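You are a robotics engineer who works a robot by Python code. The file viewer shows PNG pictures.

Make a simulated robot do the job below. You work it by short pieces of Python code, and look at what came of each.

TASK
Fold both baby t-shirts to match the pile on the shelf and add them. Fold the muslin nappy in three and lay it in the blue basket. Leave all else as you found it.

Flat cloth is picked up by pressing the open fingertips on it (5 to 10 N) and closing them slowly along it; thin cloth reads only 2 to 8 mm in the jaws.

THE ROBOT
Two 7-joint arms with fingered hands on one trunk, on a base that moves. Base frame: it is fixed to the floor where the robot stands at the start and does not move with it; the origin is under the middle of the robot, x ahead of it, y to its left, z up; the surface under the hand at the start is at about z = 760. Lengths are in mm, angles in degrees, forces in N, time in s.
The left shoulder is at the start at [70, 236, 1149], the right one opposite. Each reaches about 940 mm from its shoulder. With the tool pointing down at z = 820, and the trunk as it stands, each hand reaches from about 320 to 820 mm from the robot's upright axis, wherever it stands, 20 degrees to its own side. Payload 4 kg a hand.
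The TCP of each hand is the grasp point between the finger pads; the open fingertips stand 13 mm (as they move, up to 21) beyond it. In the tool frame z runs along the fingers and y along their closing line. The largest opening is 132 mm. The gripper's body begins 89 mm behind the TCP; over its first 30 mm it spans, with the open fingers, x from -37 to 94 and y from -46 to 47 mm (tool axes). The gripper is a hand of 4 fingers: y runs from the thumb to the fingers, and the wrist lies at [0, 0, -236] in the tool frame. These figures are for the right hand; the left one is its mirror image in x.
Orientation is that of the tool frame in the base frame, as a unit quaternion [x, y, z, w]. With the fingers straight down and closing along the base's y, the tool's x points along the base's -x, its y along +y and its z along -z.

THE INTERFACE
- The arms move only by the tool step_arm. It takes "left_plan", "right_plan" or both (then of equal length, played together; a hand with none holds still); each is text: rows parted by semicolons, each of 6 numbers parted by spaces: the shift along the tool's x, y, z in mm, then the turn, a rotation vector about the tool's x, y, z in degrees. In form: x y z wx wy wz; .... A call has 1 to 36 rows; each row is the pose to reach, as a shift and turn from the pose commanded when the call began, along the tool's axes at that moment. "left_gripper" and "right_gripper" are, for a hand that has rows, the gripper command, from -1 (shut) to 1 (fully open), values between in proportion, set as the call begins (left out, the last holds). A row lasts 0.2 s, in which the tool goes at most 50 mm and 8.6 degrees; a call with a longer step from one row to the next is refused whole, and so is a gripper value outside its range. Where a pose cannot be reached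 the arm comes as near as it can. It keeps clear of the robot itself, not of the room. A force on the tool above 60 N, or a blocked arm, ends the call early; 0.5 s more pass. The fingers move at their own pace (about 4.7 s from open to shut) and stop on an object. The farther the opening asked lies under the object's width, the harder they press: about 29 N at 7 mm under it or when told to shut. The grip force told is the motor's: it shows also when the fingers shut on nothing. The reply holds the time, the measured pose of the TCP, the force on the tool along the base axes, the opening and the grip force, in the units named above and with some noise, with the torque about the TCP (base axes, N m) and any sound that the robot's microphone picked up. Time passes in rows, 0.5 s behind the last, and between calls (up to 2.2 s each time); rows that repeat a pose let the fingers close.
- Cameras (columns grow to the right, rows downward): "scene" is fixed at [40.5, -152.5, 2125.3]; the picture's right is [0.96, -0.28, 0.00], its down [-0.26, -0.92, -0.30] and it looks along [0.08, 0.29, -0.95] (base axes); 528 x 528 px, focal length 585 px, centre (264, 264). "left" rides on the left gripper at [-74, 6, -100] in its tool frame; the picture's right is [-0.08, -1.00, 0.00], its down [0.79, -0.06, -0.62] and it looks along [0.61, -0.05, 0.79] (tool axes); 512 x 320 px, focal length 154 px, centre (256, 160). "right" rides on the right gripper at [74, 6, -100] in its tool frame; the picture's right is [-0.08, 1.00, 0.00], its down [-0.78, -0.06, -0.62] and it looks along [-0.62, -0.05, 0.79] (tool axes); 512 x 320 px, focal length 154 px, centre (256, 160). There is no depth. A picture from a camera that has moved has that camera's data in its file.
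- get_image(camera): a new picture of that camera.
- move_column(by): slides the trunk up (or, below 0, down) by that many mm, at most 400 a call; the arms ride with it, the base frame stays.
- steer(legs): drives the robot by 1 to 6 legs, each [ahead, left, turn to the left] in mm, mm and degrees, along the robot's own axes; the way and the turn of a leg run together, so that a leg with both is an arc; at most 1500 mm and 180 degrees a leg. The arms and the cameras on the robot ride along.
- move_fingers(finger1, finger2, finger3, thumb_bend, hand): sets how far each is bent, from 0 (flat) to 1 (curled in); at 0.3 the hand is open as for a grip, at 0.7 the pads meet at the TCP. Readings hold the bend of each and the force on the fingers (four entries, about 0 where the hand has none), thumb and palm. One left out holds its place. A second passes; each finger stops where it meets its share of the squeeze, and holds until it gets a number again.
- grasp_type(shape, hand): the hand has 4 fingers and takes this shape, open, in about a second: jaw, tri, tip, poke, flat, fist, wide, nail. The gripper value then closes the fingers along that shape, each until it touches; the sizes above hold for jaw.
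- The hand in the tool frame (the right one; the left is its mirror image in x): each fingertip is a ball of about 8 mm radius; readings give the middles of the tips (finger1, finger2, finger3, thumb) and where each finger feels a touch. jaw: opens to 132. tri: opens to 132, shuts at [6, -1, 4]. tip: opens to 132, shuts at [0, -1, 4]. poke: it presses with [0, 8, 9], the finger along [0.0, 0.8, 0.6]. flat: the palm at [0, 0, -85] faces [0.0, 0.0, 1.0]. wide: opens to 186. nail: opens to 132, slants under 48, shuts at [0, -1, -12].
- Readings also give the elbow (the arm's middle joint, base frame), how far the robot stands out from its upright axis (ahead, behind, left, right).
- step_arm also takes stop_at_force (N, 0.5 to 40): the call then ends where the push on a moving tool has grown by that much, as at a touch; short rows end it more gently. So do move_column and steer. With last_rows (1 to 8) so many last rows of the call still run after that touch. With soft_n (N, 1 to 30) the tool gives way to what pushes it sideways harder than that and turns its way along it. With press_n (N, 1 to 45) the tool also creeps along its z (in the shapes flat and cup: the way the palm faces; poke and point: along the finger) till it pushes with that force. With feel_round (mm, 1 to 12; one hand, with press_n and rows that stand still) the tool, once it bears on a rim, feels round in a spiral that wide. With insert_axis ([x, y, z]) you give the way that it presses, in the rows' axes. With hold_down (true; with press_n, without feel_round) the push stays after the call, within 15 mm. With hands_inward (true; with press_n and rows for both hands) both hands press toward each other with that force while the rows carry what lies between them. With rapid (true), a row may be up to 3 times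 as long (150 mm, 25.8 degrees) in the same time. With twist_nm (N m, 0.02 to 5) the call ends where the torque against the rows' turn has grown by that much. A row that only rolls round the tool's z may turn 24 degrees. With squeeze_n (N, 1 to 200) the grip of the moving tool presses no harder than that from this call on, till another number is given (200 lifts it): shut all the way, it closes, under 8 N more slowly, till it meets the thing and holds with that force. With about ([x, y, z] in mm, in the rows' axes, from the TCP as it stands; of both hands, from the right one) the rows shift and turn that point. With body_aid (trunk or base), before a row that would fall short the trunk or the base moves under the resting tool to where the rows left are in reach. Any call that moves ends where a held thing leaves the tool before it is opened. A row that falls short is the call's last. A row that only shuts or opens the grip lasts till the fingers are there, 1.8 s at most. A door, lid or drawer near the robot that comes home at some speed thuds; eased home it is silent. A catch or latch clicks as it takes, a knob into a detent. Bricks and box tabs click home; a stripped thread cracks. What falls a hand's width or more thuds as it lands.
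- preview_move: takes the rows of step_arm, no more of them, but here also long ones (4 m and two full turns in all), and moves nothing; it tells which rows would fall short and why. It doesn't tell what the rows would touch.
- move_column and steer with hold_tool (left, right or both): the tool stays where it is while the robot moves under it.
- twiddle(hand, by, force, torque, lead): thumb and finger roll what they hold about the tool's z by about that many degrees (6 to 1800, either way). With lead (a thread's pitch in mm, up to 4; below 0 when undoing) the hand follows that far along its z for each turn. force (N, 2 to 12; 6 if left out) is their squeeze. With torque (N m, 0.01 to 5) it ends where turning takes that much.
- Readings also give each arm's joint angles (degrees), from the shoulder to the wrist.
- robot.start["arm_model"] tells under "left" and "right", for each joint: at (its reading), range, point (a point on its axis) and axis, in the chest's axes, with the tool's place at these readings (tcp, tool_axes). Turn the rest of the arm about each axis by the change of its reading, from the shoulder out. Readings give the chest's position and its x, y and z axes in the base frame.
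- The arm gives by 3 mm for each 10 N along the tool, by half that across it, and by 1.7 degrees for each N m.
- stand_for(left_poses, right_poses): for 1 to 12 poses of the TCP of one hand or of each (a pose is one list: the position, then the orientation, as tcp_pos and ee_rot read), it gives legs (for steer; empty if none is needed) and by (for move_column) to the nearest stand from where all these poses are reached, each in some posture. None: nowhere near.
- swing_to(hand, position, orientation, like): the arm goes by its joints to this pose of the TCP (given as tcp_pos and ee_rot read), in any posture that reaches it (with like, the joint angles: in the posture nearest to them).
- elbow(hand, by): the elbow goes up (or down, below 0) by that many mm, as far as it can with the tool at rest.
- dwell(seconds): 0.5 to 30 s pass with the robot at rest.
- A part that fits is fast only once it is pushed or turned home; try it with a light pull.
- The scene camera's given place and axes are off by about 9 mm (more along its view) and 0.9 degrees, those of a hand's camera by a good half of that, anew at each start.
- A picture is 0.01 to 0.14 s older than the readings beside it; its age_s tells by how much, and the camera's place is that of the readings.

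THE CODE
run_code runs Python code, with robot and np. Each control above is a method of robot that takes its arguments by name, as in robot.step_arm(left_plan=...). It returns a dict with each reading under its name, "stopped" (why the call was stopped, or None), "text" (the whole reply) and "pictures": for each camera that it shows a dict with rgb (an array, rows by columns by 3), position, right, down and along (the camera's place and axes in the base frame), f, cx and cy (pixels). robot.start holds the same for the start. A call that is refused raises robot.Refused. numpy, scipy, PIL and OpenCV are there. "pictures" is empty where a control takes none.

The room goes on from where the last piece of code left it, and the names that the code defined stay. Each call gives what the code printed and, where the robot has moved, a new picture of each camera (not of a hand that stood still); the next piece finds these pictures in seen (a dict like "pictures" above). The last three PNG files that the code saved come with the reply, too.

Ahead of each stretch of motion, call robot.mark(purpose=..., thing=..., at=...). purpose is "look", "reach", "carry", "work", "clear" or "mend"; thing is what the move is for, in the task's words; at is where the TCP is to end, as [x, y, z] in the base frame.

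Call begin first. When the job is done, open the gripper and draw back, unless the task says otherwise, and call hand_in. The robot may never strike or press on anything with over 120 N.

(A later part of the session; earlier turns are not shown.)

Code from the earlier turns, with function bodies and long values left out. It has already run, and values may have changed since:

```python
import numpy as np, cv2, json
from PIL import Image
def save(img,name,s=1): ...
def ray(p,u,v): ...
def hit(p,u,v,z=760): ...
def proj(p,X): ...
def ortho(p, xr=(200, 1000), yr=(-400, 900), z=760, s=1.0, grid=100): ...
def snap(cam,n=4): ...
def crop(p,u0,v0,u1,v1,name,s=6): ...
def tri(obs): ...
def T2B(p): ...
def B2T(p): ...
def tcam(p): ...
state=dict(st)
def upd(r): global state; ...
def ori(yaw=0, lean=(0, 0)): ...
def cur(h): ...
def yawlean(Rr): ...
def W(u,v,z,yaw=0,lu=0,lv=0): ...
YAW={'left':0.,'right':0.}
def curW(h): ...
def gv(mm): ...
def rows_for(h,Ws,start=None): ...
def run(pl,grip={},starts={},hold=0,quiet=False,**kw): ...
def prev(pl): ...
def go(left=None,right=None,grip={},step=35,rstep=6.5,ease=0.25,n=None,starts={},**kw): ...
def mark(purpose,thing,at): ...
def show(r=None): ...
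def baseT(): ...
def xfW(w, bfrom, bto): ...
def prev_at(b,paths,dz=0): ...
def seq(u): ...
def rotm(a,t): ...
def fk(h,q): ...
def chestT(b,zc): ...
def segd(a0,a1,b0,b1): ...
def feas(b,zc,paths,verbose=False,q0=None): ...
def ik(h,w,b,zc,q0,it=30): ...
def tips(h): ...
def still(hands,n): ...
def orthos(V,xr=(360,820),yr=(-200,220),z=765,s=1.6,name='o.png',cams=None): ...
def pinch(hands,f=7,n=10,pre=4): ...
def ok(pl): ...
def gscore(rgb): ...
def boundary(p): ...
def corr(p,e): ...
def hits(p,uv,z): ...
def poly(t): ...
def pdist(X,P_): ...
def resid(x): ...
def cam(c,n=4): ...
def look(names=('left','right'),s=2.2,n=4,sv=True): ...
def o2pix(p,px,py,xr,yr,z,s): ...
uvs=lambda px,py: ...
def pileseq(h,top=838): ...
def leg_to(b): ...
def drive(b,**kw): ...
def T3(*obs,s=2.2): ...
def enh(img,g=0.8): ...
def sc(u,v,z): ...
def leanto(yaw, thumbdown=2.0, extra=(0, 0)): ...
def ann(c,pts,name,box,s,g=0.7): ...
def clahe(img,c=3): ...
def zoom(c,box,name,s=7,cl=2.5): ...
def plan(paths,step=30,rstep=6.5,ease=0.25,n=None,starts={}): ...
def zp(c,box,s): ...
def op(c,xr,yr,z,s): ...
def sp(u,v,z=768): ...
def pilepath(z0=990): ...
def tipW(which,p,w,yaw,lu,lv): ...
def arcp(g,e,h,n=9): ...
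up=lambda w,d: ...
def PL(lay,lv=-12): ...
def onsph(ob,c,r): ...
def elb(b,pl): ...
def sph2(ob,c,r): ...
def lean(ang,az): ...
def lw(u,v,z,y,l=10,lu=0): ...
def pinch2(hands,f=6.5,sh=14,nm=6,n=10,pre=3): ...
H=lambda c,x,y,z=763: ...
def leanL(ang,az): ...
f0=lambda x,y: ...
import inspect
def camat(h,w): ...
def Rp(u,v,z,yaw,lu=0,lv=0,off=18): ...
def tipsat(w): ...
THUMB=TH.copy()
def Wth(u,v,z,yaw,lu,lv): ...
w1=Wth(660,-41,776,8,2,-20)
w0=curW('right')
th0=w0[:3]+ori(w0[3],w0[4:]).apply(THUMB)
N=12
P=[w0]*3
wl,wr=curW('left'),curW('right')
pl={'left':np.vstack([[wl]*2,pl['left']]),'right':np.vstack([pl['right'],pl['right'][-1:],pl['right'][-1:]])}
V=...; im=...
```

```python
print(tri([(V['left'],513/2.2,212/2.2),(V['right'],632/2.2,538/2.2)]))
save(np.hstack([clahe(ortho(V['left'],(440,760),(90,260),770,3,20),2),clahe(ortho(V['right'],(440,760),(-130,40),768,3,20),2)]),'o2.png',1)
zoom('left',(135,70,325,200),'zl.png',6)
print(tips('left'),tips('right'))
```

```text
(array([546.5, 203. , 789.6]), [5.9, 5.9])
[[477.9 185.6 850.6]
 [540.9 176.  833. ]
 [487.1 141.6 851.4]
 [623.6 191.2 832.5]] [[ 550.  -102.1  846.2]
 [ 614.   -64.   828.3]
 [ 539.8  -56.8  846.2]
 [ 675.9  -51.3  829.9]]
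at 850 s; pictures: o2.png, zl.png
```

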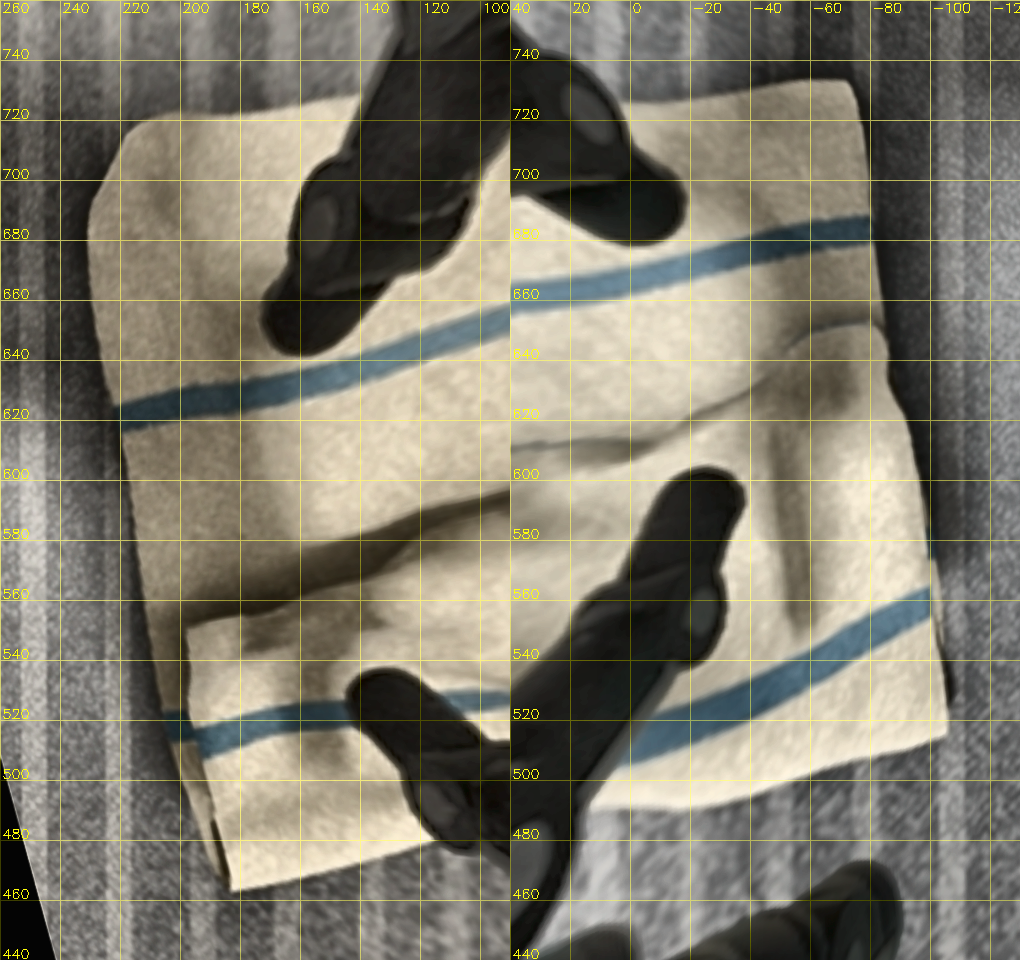

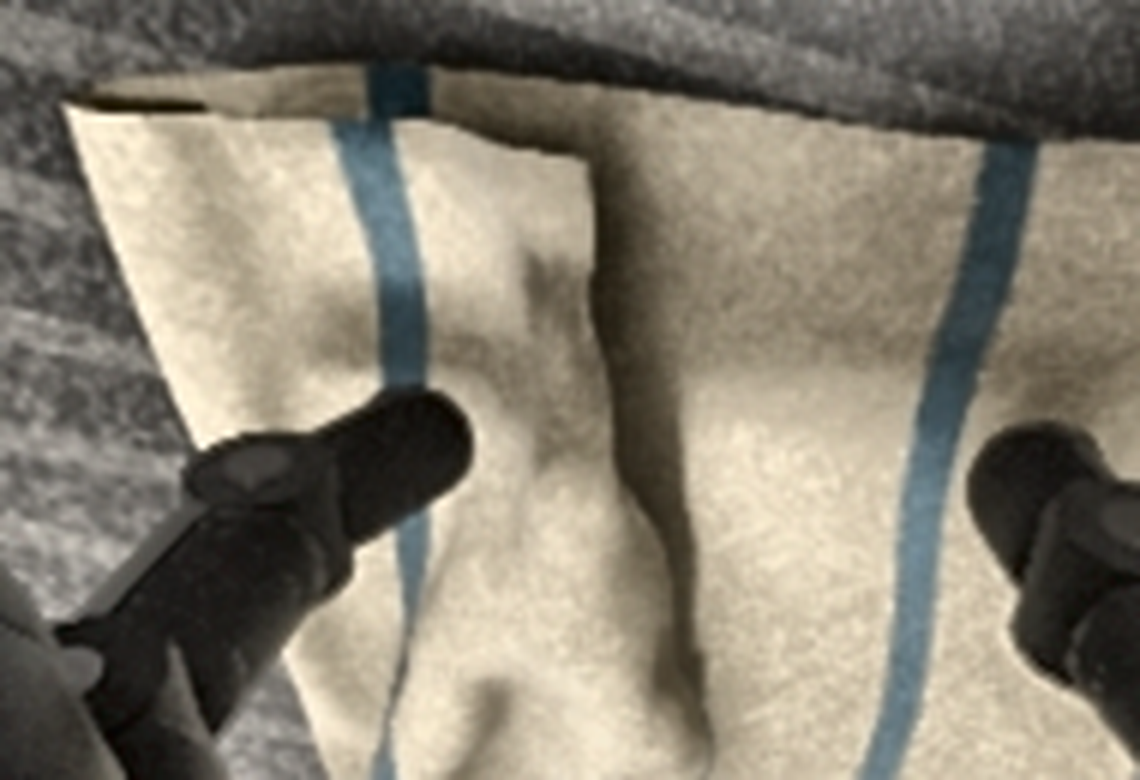

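```python
mark('reach','muslin nappy',(644,-58,779))
pl=plan({'left':[W(580,182,780,101,1,0)],'right':[W(644,-58,779,102,1,0)]},step=13)
r=run(pl,quiet=True,stop_at_force=7)
print(r['stopped'],curW('left'),curW('right'))
mark('work','muslin nappy',(640,-58,810))
r=pinch(['left','right'],f=6.5,n=16,pre=3)
print(np.round(state['left_fingertips'],0),np.round(state['right_fingertips'],0))
V=look(['left','right'])
```

```text
None [580.1 182.  779.3 100.9   1.1  -0. ] [644.  -59.  778.9 101.9   1.2   0.2]
touch [('left', array([579.5, 182.2, 775.4]), 7.3), ('right', array([643.3, -58.6, 774. ]), 5.4)]
t 861.3 stopped None base [84.6, 13.7, 12.5]
  left [579.7 181.5 773.7 100.8   1.   -0. ] F [-0.3  0.4  6.5] w 11.7 gf 28.8 elb [ 455.  398. 1221.] j [ 107.   32. -125.  108.  -61.    7.   -7.]
  right [643.5 -58.6 773.3 101.9   1.2   0.2] F [ 0.6 -1.3  6.3] w 3.4 gf 28.7 elb [ 497. -263. 1226.] j [ 106.    8. -128.   86.  -56.   19.  -24.]
["left joints allow a turn about the tool's z of: [170.0, -180.0]", "right joints allow a turn about the tool's z of: [210.0, -160.0]"]
[[-23.  84.   2.]
 [ -0.  20.   2.]
 [ 23.  86.   0.]
 [  0.   3.   0.]] [[ 23.  77.   4.]
 [  0.  12.   4.]
 [-23.  78.   4.]
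 [ -0.  -4.   2.]]
at 861 s; pictures: scene, right, left, left.png, right.png
```

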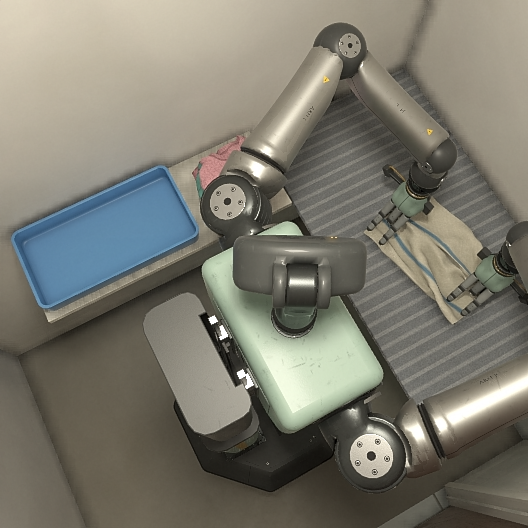

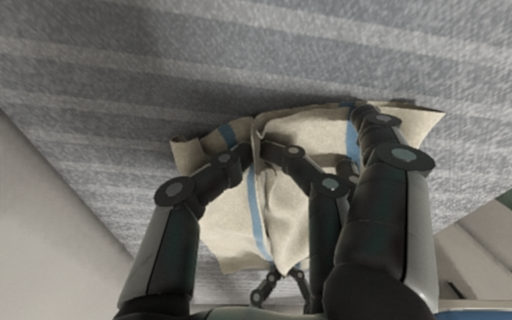

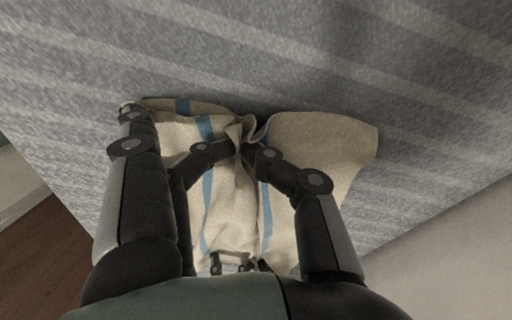

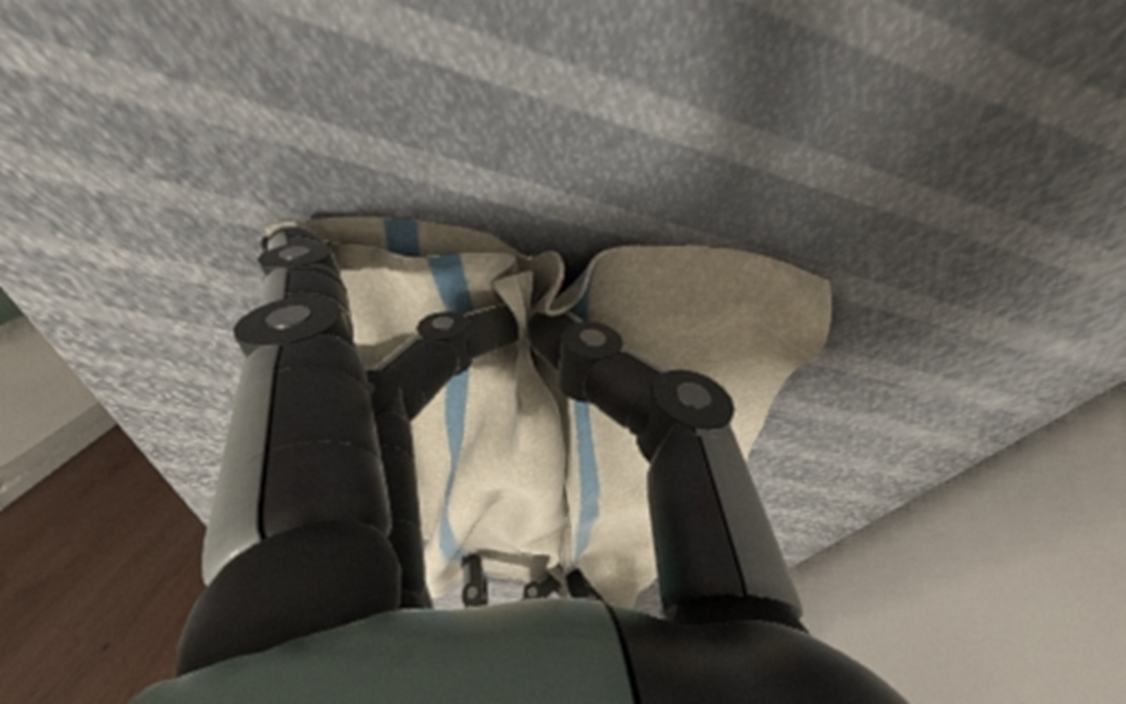

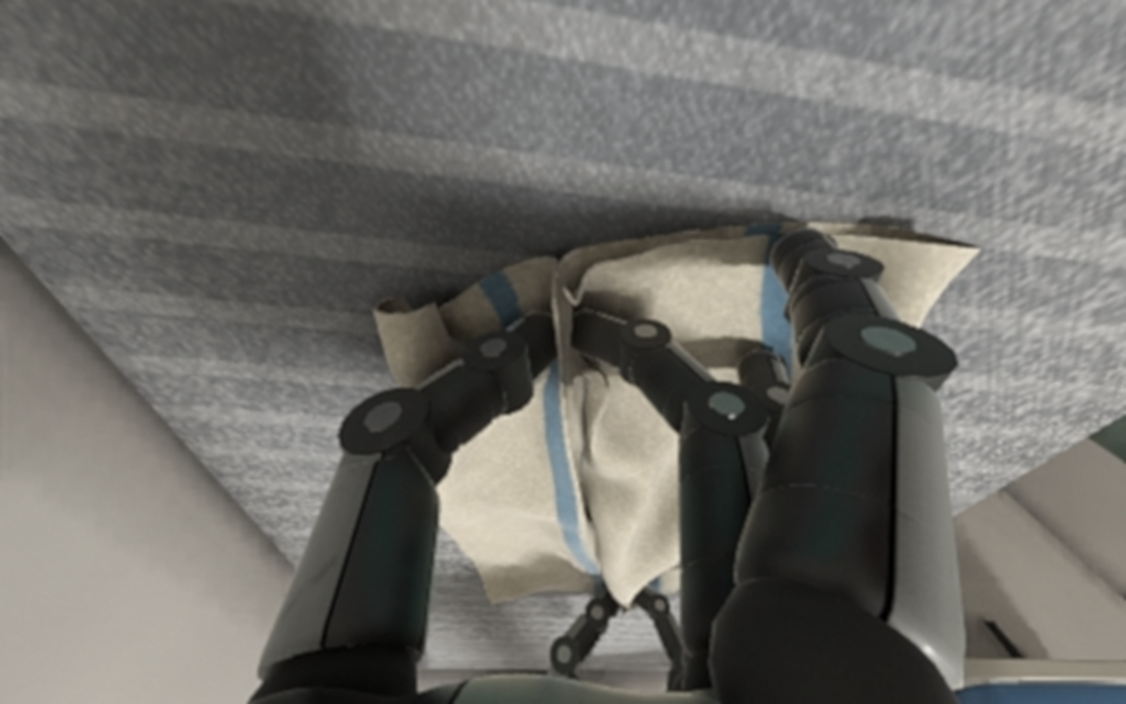

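```python
zoom('left',(190,85,310,195),'zl0.png',7); a=np.array(Image.open('zl0.png')) if 'Image' in globals() else None
gl,gr=curW('left'),curW('right')
pl=plan({'left':[gl+np.array([0,0,36,0,0,0])],'right':[gr+np.array([0,0,36,0,0,0])]},step=9)
r=run(pl)
V=look(['left','right'],sv=False)
zoom('left',(130,70,390,290),'zl.png',4); zoom('right',(160,70,450,290),'zr.png',4)
```

```text
t 863.0 stopped None base [84.6, 13.8, 12.5]
  left [580.1 181.5 806.7 100.9   1.1  -0. ] F [-0.5 -0.5  0. ] w 11.4 gf 29.1 elb [ 447.  404. 1239.] j [ 111.   33. -123.  110.  -64.   10.   -6.]
  right [643.9 -58.6 806.6 101.9   1.2   0.2] F [ 0.3 -0.1 -0.4] w 3.2 gf 28.8 elb [ 490. -269. 1246.] j [ 109.   10. -126.   88.  -59.   21.  -24.]
["left joints allow a turn about the tool's z of: [170.0, -180.0]", "right joints allow a turn about the tool's z of: [200.0, -160.0]"]
at 863 s; pictures: scene, right, left, zl0.png, zl.png, zr.png
```

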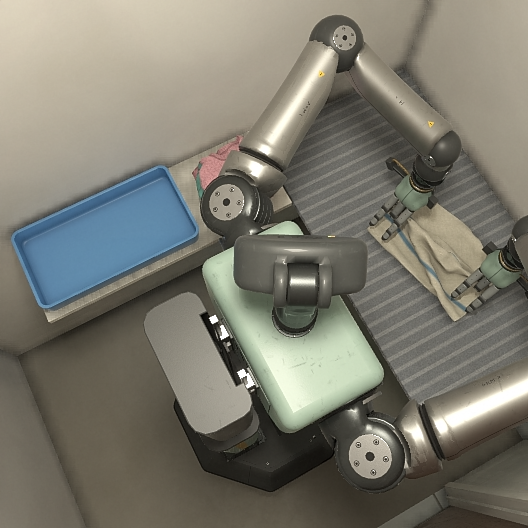

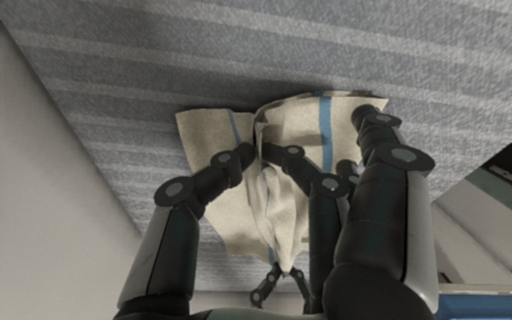

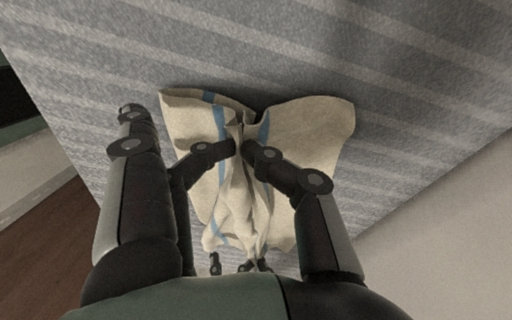

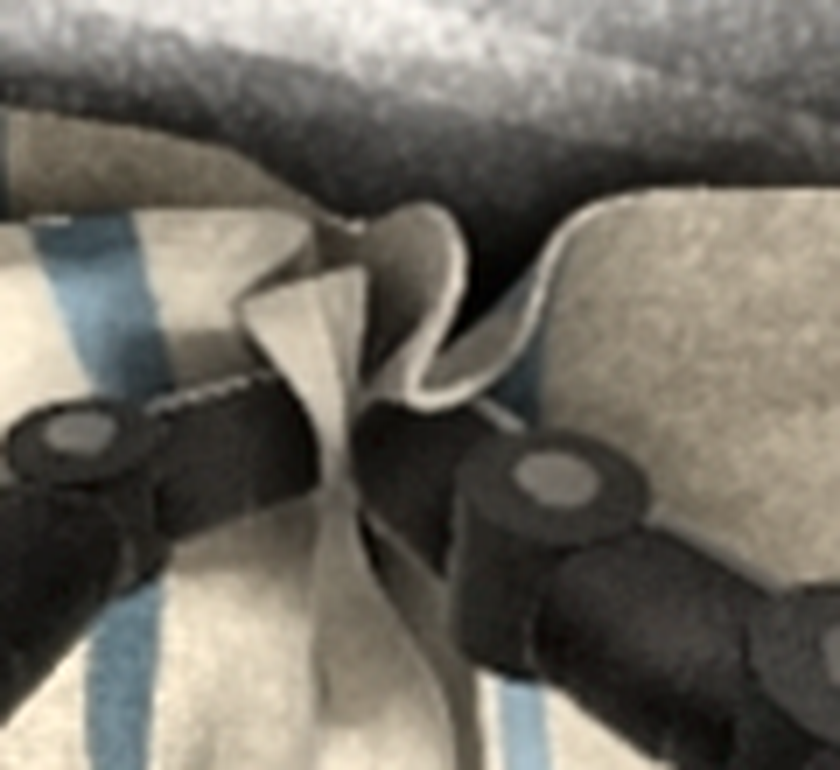

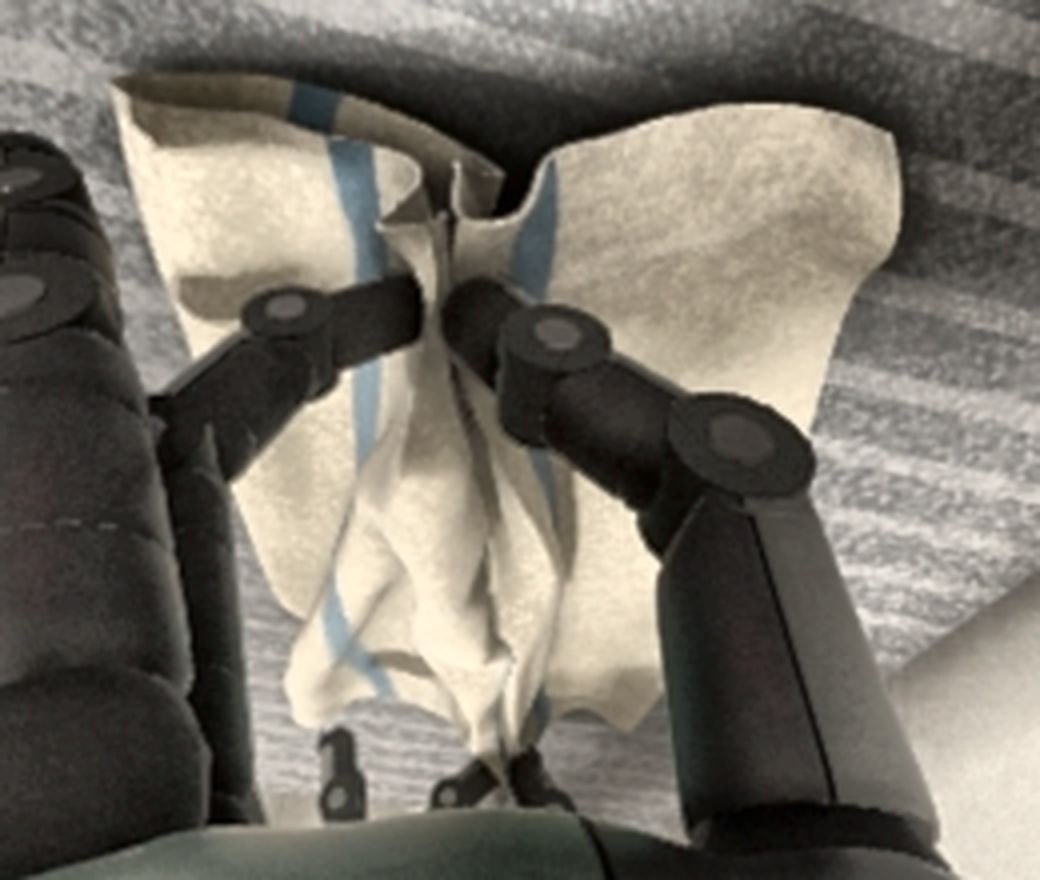

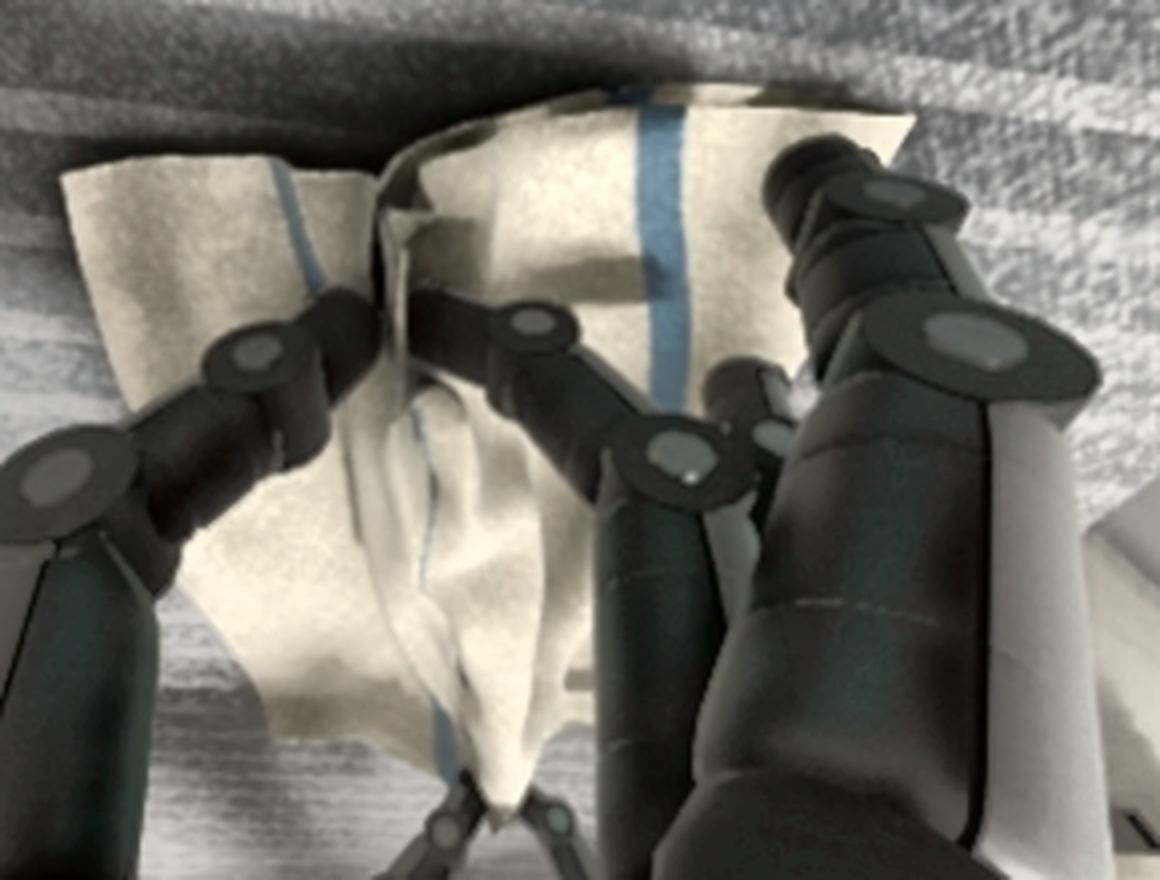

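```python
mark('work','muslin nappy',(610,-62,975))
pl=plan({'left':[W(582,183,880,101,0,0),W(586,184,930,99,0,0),W(590,186,985,95,0,0)],'right':[W(644,-60,880,102,0,0),W(636,-62,930,99,0,0),W(610,-66,985,95,0,0)]},step=12)
print(len(pl['left']),ok(pl),elb(baseT(),pl))
if ok(pl):
    r=run(pl,hold=2)
    V=look(['left','right'],sv=False)
    zoom('left',(150,60,370,290),'zl.png',4.5); zoom('right',(150,60,370,290),'zr.png',4.5)
    save(clahe(np.ascontiguousarray(V['scene']['rgb'][170:345,350:528]),2.0),'zs.png',5.5)
```

```text
21 True {'left': (np.float64(384.0), np.float64(399.0), array([ 381.,  384., 1363.]), 18), 'right': (np.float64(-287.0), np.float64(-269.0), array([ 420., -287., 1370.]), 22)}
t 867.9 stopped None base [84.6, 13.8, 12.5]
  left [589.6 187.3 984.7  95.    0.1   0.2] F [-0.5 -0.7 -0.4] w 11.4 gf 28.8 elb [ 391.  403. 1342.] j [ 133.   33. -121.  108.  -74.   31.  -15.]
  right [609.2 -65.9 984.   95.2  -0.2   0. ] F [ 0.5  0.2 -0.1] w 3.2 gf 28.6 elb [ 435. -304. 1347.] j [ 128.   16. -116.   98.  -70.   34.  -16.]
["left joints allow a turn about the tool's z of: [160.0, -190.0]", "right joints allow a turn about the tool's z of: [190.0, -170.0]"]
at 868 s; pictures: scene, right, left, zl.png, zr.png, zs.png
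```

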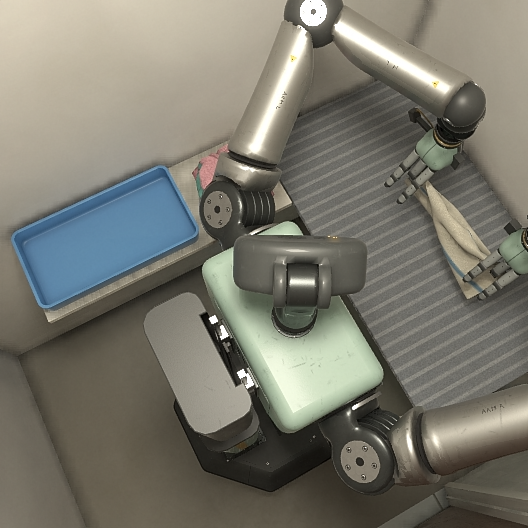

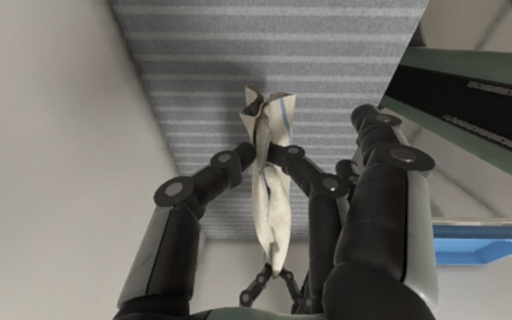

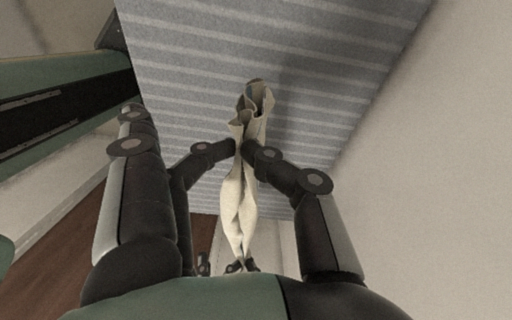

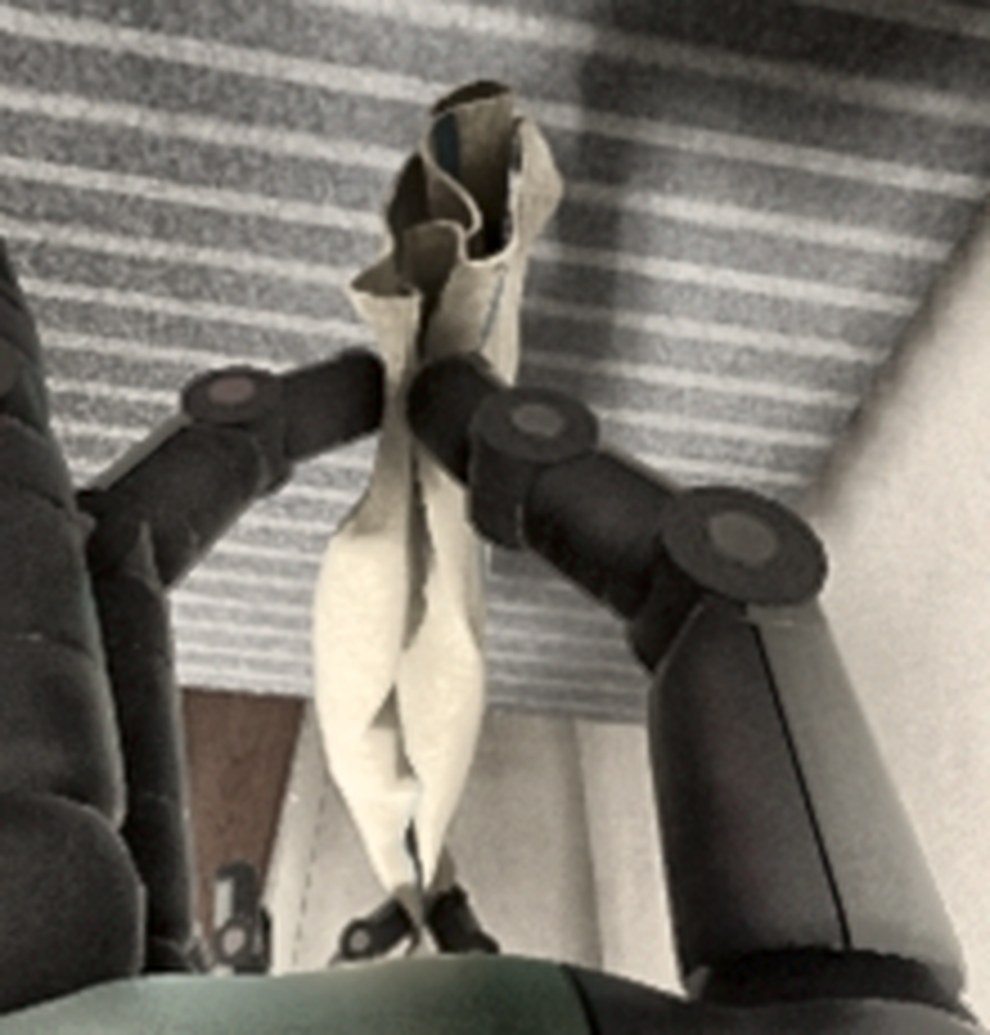

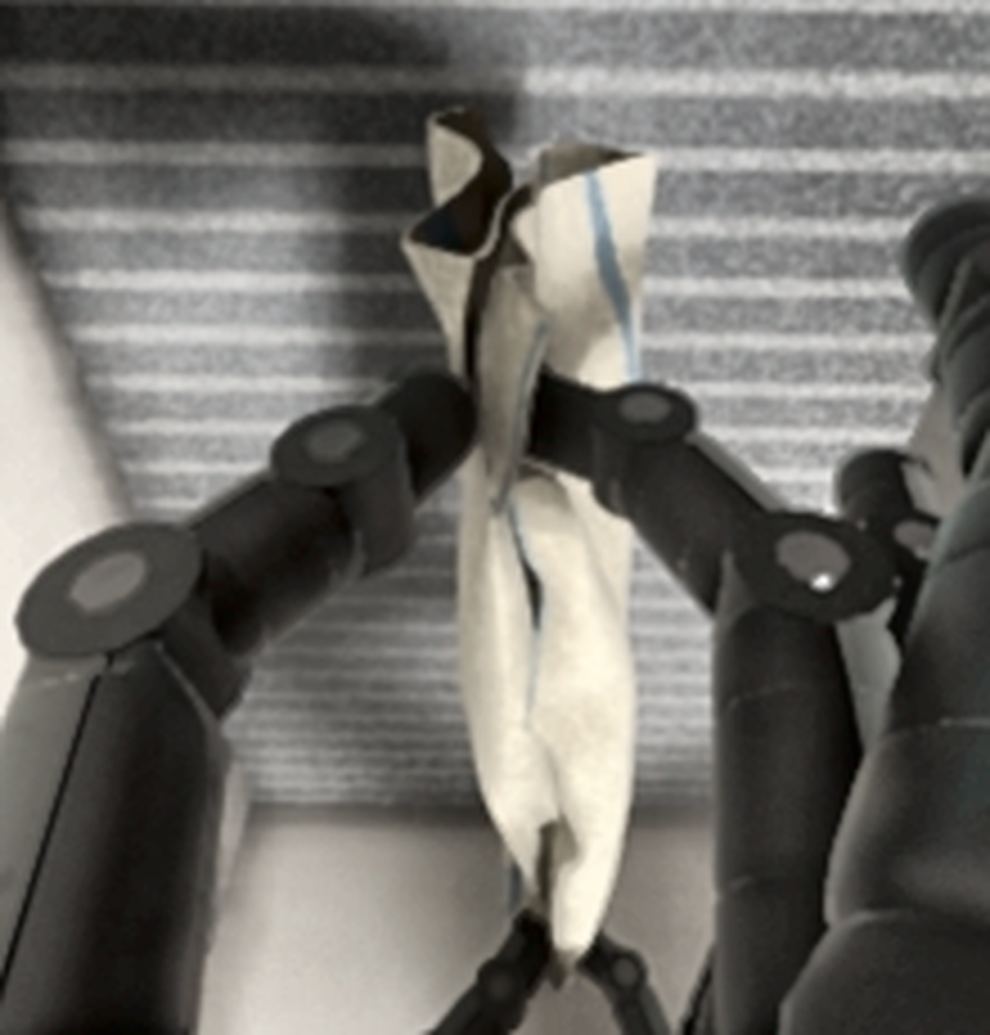

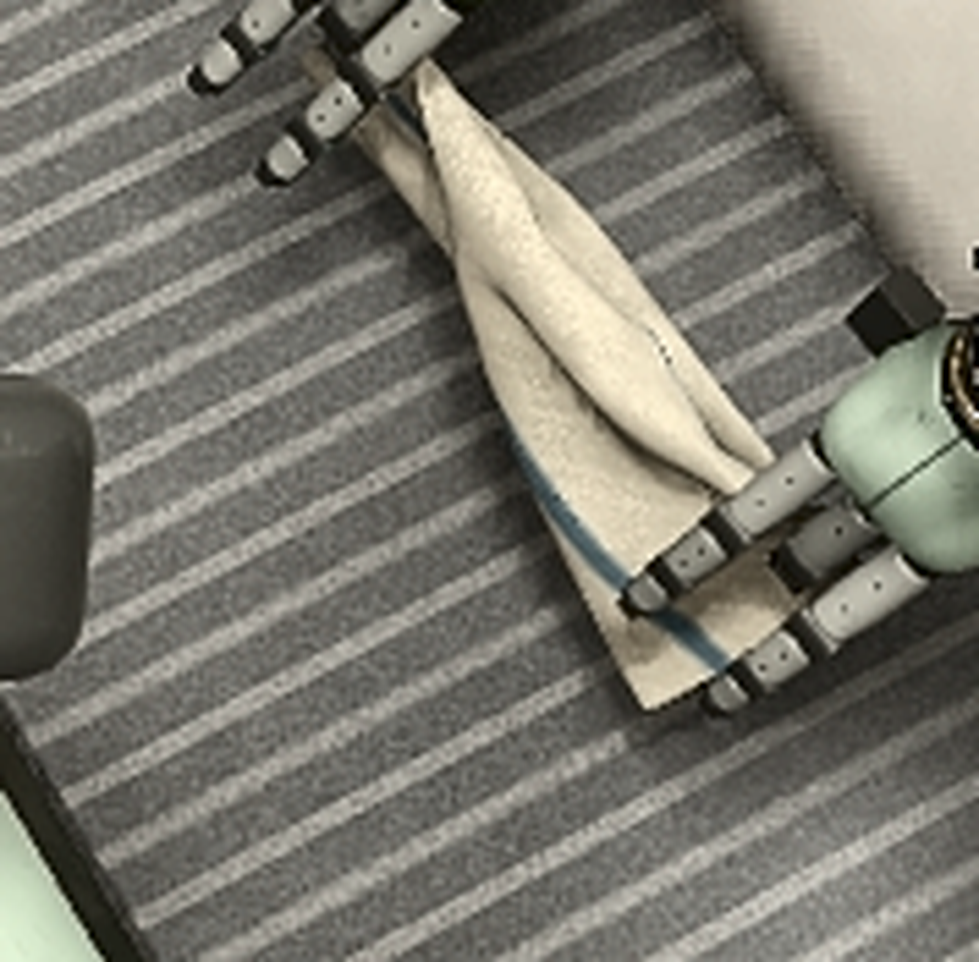

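```python
def hitv(p,px,py,v):
    o,d=ray(p,px,py); t=(v-o[1])/d[1]; return (o+t*d).round(0)
for nm,(x,y) in {'fold1 R':(295.6,94.4),'far R':(248.9,84.9)}.items(): print(nm,[hitv(V['right'],x,y,v) for v in (-85,-95,-105)])
for nm,(x,y) in {'bottom L':(150+480/4.5,60+85/4.5),'far L':(150+525/4.5,60+118/4.5)}.items(): print(nm,[hitv(V['left'],x,y,v) for v in (195,205,215)])
print('tri fold1 R',tri([(V['right'],295.6,94.4),(V['scene'],350+648/5.5,170+710/5.5)]))
for px in ((45,790),(110,960),(185,1150),(0,770)): print(px,hit(V['scene'],px[0]/2.2,px[1]/2.2,0).round(0))
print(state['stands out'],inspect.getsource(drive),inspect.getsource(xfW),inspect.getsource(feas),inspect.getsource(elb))
save(clahe(ortho(V['scene'],(-350,200),(280,620),865,2.0,50),2.0),'o1.png',1)
save(clahe(ortho(V['scene'],(-350,200),(280,620),810,2.0,50),2.0),'o2.png',1)
save(clahe(V['scene']['rgb'],2.5),'s.png',2.2)
```

```text
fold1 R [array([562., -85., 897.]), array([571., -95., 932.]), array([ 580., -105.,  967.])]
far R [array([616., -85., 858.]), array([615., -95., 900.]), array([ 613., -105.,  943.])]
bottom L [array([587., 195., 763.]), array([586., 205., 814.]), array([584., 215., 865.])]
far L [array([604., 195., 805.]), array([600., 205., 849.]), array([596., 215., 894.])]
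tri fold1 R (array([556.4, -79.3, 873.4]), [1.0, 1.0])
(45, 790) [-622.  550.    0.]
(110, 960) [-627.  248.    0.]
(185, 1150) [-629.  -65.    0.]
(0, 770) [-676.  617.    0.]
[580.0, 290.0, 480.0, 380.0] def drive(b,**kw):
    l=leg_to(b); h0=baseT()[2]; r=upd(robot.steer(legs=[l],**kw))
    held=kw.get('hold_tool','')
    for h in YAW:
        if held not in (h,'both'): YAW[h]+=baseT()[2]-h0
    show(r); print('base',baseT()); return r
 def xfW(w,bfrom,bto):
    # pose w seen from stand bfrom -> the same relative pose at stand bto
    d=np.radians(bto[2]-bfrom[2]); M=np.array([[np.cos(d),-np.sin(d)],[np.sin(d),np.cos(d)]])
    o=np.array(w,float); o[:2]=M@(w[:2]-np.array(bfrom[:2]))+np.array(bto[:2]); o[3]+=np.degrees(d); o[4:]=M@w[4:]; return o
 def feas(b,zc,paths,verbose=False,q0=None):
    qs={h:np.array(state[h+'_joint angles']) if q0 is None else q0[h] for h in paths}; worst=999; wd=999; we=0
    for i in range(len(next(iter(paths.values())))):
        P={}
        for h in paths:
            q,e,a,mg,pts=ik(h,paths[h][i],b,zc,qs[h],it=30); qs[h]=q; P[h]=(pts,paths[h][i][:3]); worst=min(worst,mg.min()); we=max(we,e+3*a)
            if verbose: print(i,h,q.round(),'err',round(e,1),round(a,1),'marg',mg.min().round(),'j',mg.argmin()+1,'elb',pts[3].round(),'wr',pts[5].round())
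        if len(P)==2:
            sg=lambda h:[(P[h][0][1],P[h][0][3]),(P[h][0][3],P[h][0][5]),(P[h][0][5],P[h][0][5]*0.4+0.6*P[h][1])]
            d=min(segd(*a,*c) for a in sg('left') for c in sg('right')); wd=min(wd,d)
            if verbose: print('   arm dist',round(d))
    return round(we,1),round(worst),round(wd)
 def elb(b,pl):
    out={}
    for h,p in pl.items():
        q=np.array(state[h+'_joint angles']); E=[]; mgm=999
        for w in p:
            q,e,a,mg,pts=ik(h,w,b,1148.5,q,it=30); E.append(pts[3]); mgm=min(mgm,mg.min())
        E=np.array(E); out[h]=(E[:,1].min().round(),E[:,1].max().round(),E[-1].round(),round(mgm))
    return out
at 868 s; pictures: o1.png, o2.png, s.png
```

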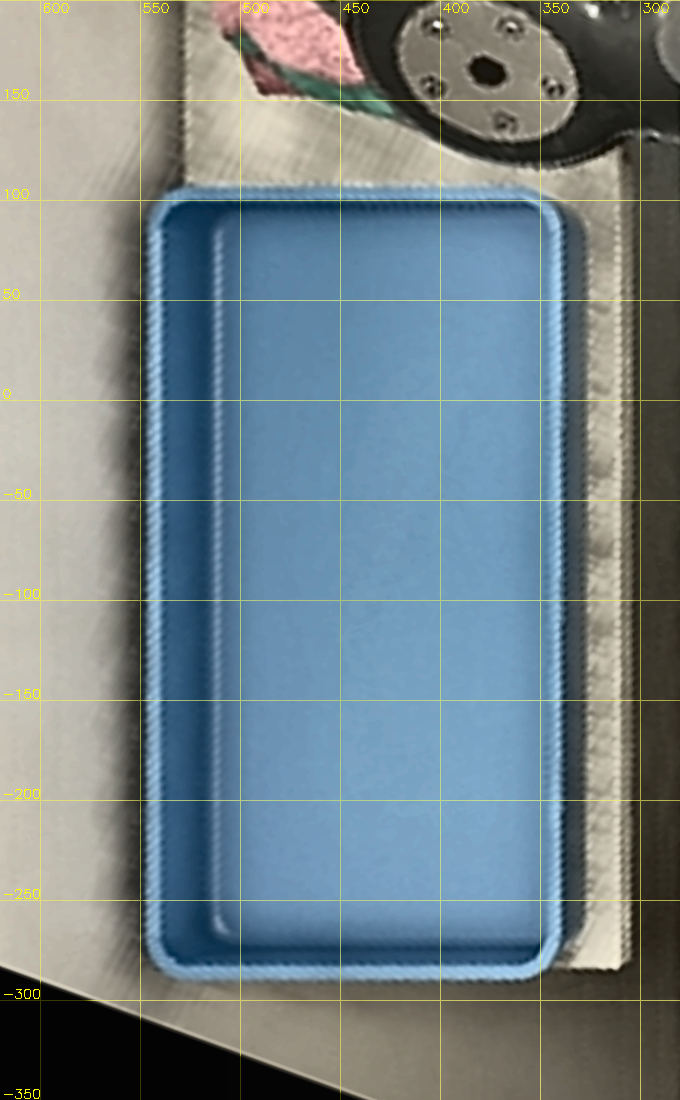

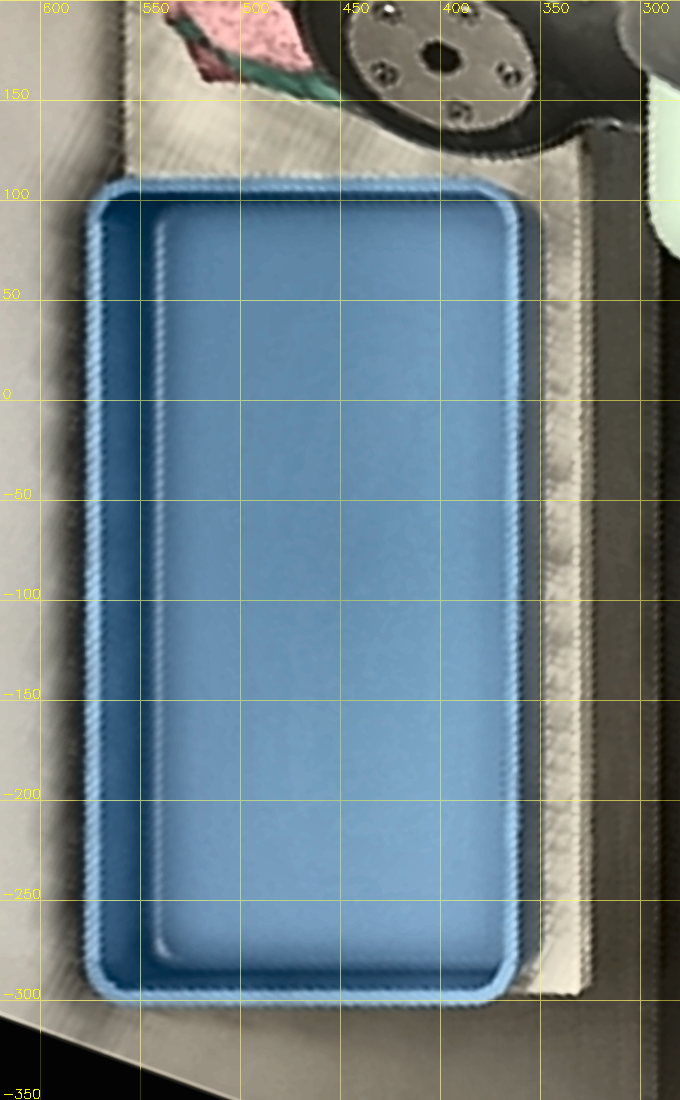

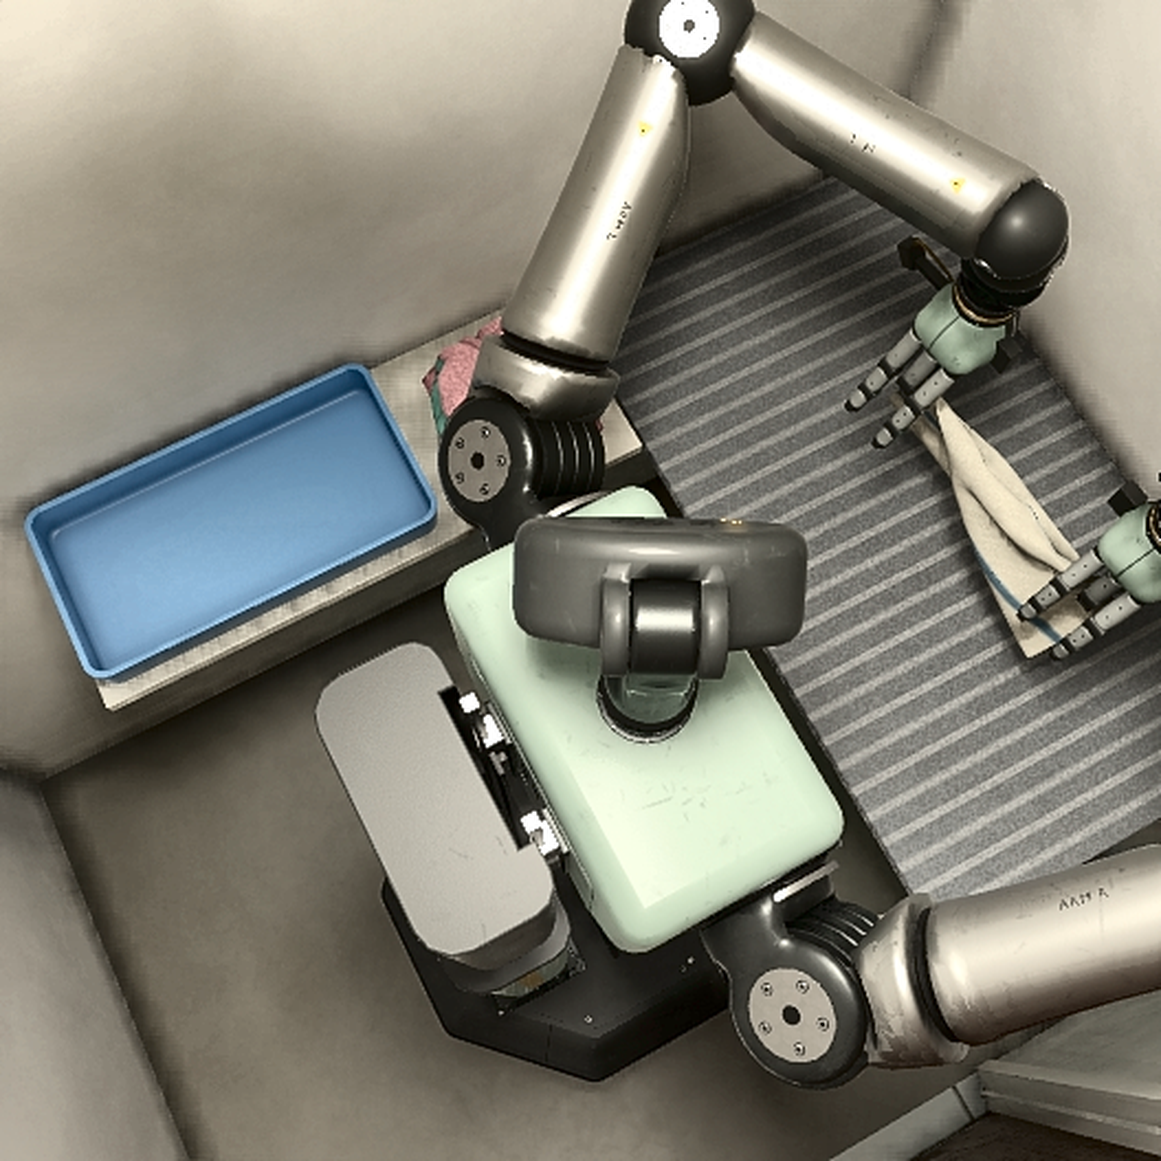

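```python
def toolhit(h,px,py,x):
    w=curW(h); Rm=ori(w[3],w[4:]); o,d=ray(V[h],px,py); o=Rm.inv().apply(o-w[:3]); d=Rm.inv().apply(d); return (o+d*(x-o[0])/d[0]).round(0)
print('thumb R knuckles',toolhit('right',174,190,11),toolhit('right',153,196,11),toolhit('right',226,158,9))
print('finger R',toolhit('right',331,184,10),toolhit('right',293,150,9))
b0=baseT()
wl=W(520,188,1095,92,-8,0); wr=W(518,-66,1095,92,-8,0)
pl=plan({'left':[W(572,187,1050,94,-3,0),wl],'right':[W(585,-66,1050,94,-3,0),wr]},step=14)
print(len(pl['left']),ok(pl),elb(b0,pl))
# sweep of the arm points along the drive
pts={}
for h in ('left','right'):
    q=np.array(state[h+'_joint angles'])
    for w in pl[h]: q,e,a,mg,P=ik(h,w,b0,1148.5,q,it=30)
    w=pl[h][-1]; Rm=ori(w[3],w[4:])
    pts[h]={'elb':(P[3],65),'wr':(P[5],55),'tcp':(w[:3],20),'cam':(w[:3]+Rm.apply([95*(1 if h=='right' else -1),0,-105]),15)}
    print(h,q.round(),P[3].round())
def sweep(bs):
    out={}
    for a,c in zip(bs[:-1],bs[1:]):
        for t in np.linspace(0,1,21):
            b=np.array(a)+(np.array(c)-np.array(a))*t
            for h in pts:
                for k,(p,rad) in pts[h].items():
                    x=xfW(W(*p),b0,b); o=out.setdefault(h+k,[1e9,-1e9,1e9,-1e9]); o[0]=min(o[0],x[0]-rad); o[1]=max(o[1],x[0]+rad); o[2]=min(o[2],x[1]-rad); o[3]=max(o[3],x[1]+rad)
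    return {k:np.round(v) for k,v in out.items()}
for bs in ([b0,(-27,-50,90)],[b0,(30,-80,40),(-27,-50,90)]):
    print(bs); [print('  ',k,v) for k,v in sweep(bs).items()]
```

```text
thumb R knuckles [ 11. -39. -41.] [ 11. -49. -45.] [  9. -16. -14.]
finger R [ 10.  41. -42.] [  9.  28. -10.]
15 True {'left': (np.float64(385.0), np.float64(417.0), array([ 285.,  417., 1412.]), 13), 'right': (np.float64(-329.0), np.float64(-288.0), array([ 329., -329., 1437.]), 19)}
left [ 156.   36. -124.  122.  -71.   40.  -10.] [ 285.  417. 1412.]
right [ 151.   20. -115.  115.  -63.   43.    3.] [ 329. -329. 1437.]
[array([85.6, -4.4,  0.3]), (-27, -50, 90)]
   leftelb [-513.  350.   87.  515.]
   leftwr [-272.  542.  133.  464.]
   lefttcp [-237.  540.  168.  458.]
   leftcam [-327.  517.  268.  489.]
   rightelb [ 234.  496. -394.  257.]
   rightwr [ -18.  540. -121.  404.]
   righttcp [ 17. 538. -86. 402.]
   rightcam [ 117.  530. -176.  385.]
[array([85.6, -4.4,  0.3]), (30, -80, 40), (-27, -50, 90)]
   leftelb [-513.  350.   87.  492.]
   leftwr [-272.  542.  133.  436.]
   lefttcp [-237.  540.  168.  432.]
   leftcam [-327.  517.  268.  452.]
   rightelb [ 234.  491. -394.  257.]
   rightwr [ -18.  540. -121.  404.]
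   righttcp [ 17. 538. -86. 402.]
   rightcam [ 117.  528. -176.  385.]
at 868 s; pictures: scene
```

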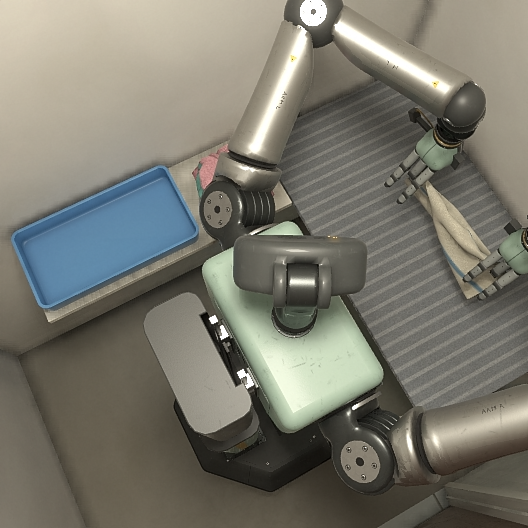

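```python
def leg2(bn,b):
    bn=np.array(bn,float); th=np.radians(b[2]-bn[2]); a=np.radians(bn[2]); d=np.array(b[:2])-bn[:2]
    d=np.array([[np.cos(a),np.sin(a)],[-np.sin(a),np.cos(a)]])@d
    M=np.eye(2) if abs(th)<1e-4 else np.array([[np.sin(th),-(1-np.cos(th))],[1-np.cos(th),np.sin(th)]])/th
    l=np.linalg.solve(M,d); return [round(float(l[0]),1),round(float(l[1]),1),round(float(np.degrees(th)),1)]
BB=(-27,-60,90)
lay={'left':[W(-219,378,1000,180,0,-3),W(-219,378,915,180,0,0),W(-219,440,890,180),W(-219,487,843,180),W(-219,505,870,180,0,-14)],
     'right':[W(35,395,1000,180,0,-3),W(35,398,915,180,0,0),W(35,440,890,180),W(35,487,843,180),W(35,505,870,180,0,-14)]}
print('feas',feas(np.array(BB,float),1148.5,lay))
mark('carry','muslin nappy',(518,-66,1095))
r=run(pl,quiet=True); print(r['stopped'],curW('left'),curW('right'))
if not r['stopped']:
    b0=baseT(); legs=[leg2(b0,(30,-85,40)),leg2((30,-85,40),BB)]; print(legs)
    mark('carry','muslin nappy',xfW(curW('right'),b0,BB)[:3])
    r=upd(robot.steer(legs=legs))
    for h in YAW: YAW[h]+=baseT()[2]-b0[2]
    show(r); print(baseT())
    V=look(['scene','left','right'])
```

```text
feas (np.float64(0.0), 18, 254)
None [ 520.1  187.3 1095.3   92.1   -8.1   -0.3] [ 517.4  -66.2 1095.2   91.6   -8.     0.2]
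[[-81.6, -57.7, 39.7], [-1.5, 64.2, 50.0]]
t 876.0 stopped None base [-11.4, -61.0, 102.0]
  left [-212.1  377.4 1095.2  181.9    0.3   -8.1] F [ 0.3 -0.5 -0.6] w 9.9 gf 29.0 elb [-451.  154. 1404.] j [ 154.   38. -120.  122.  -74.   40.   -9.]
  right [  41.6  374.1 1095.   181.2    0.    -8. ] F [ 0.2  0.7 -0.3] w 3.2 gf 28.8 elb [ 312.  199. 1424.] j [ 148.   22. -110.  116.  -70.   41.    2.]
[-24.  -57.2  89.8]
at 877 s; pictures: scene, right, left, scene.png, left.png, right.png
```

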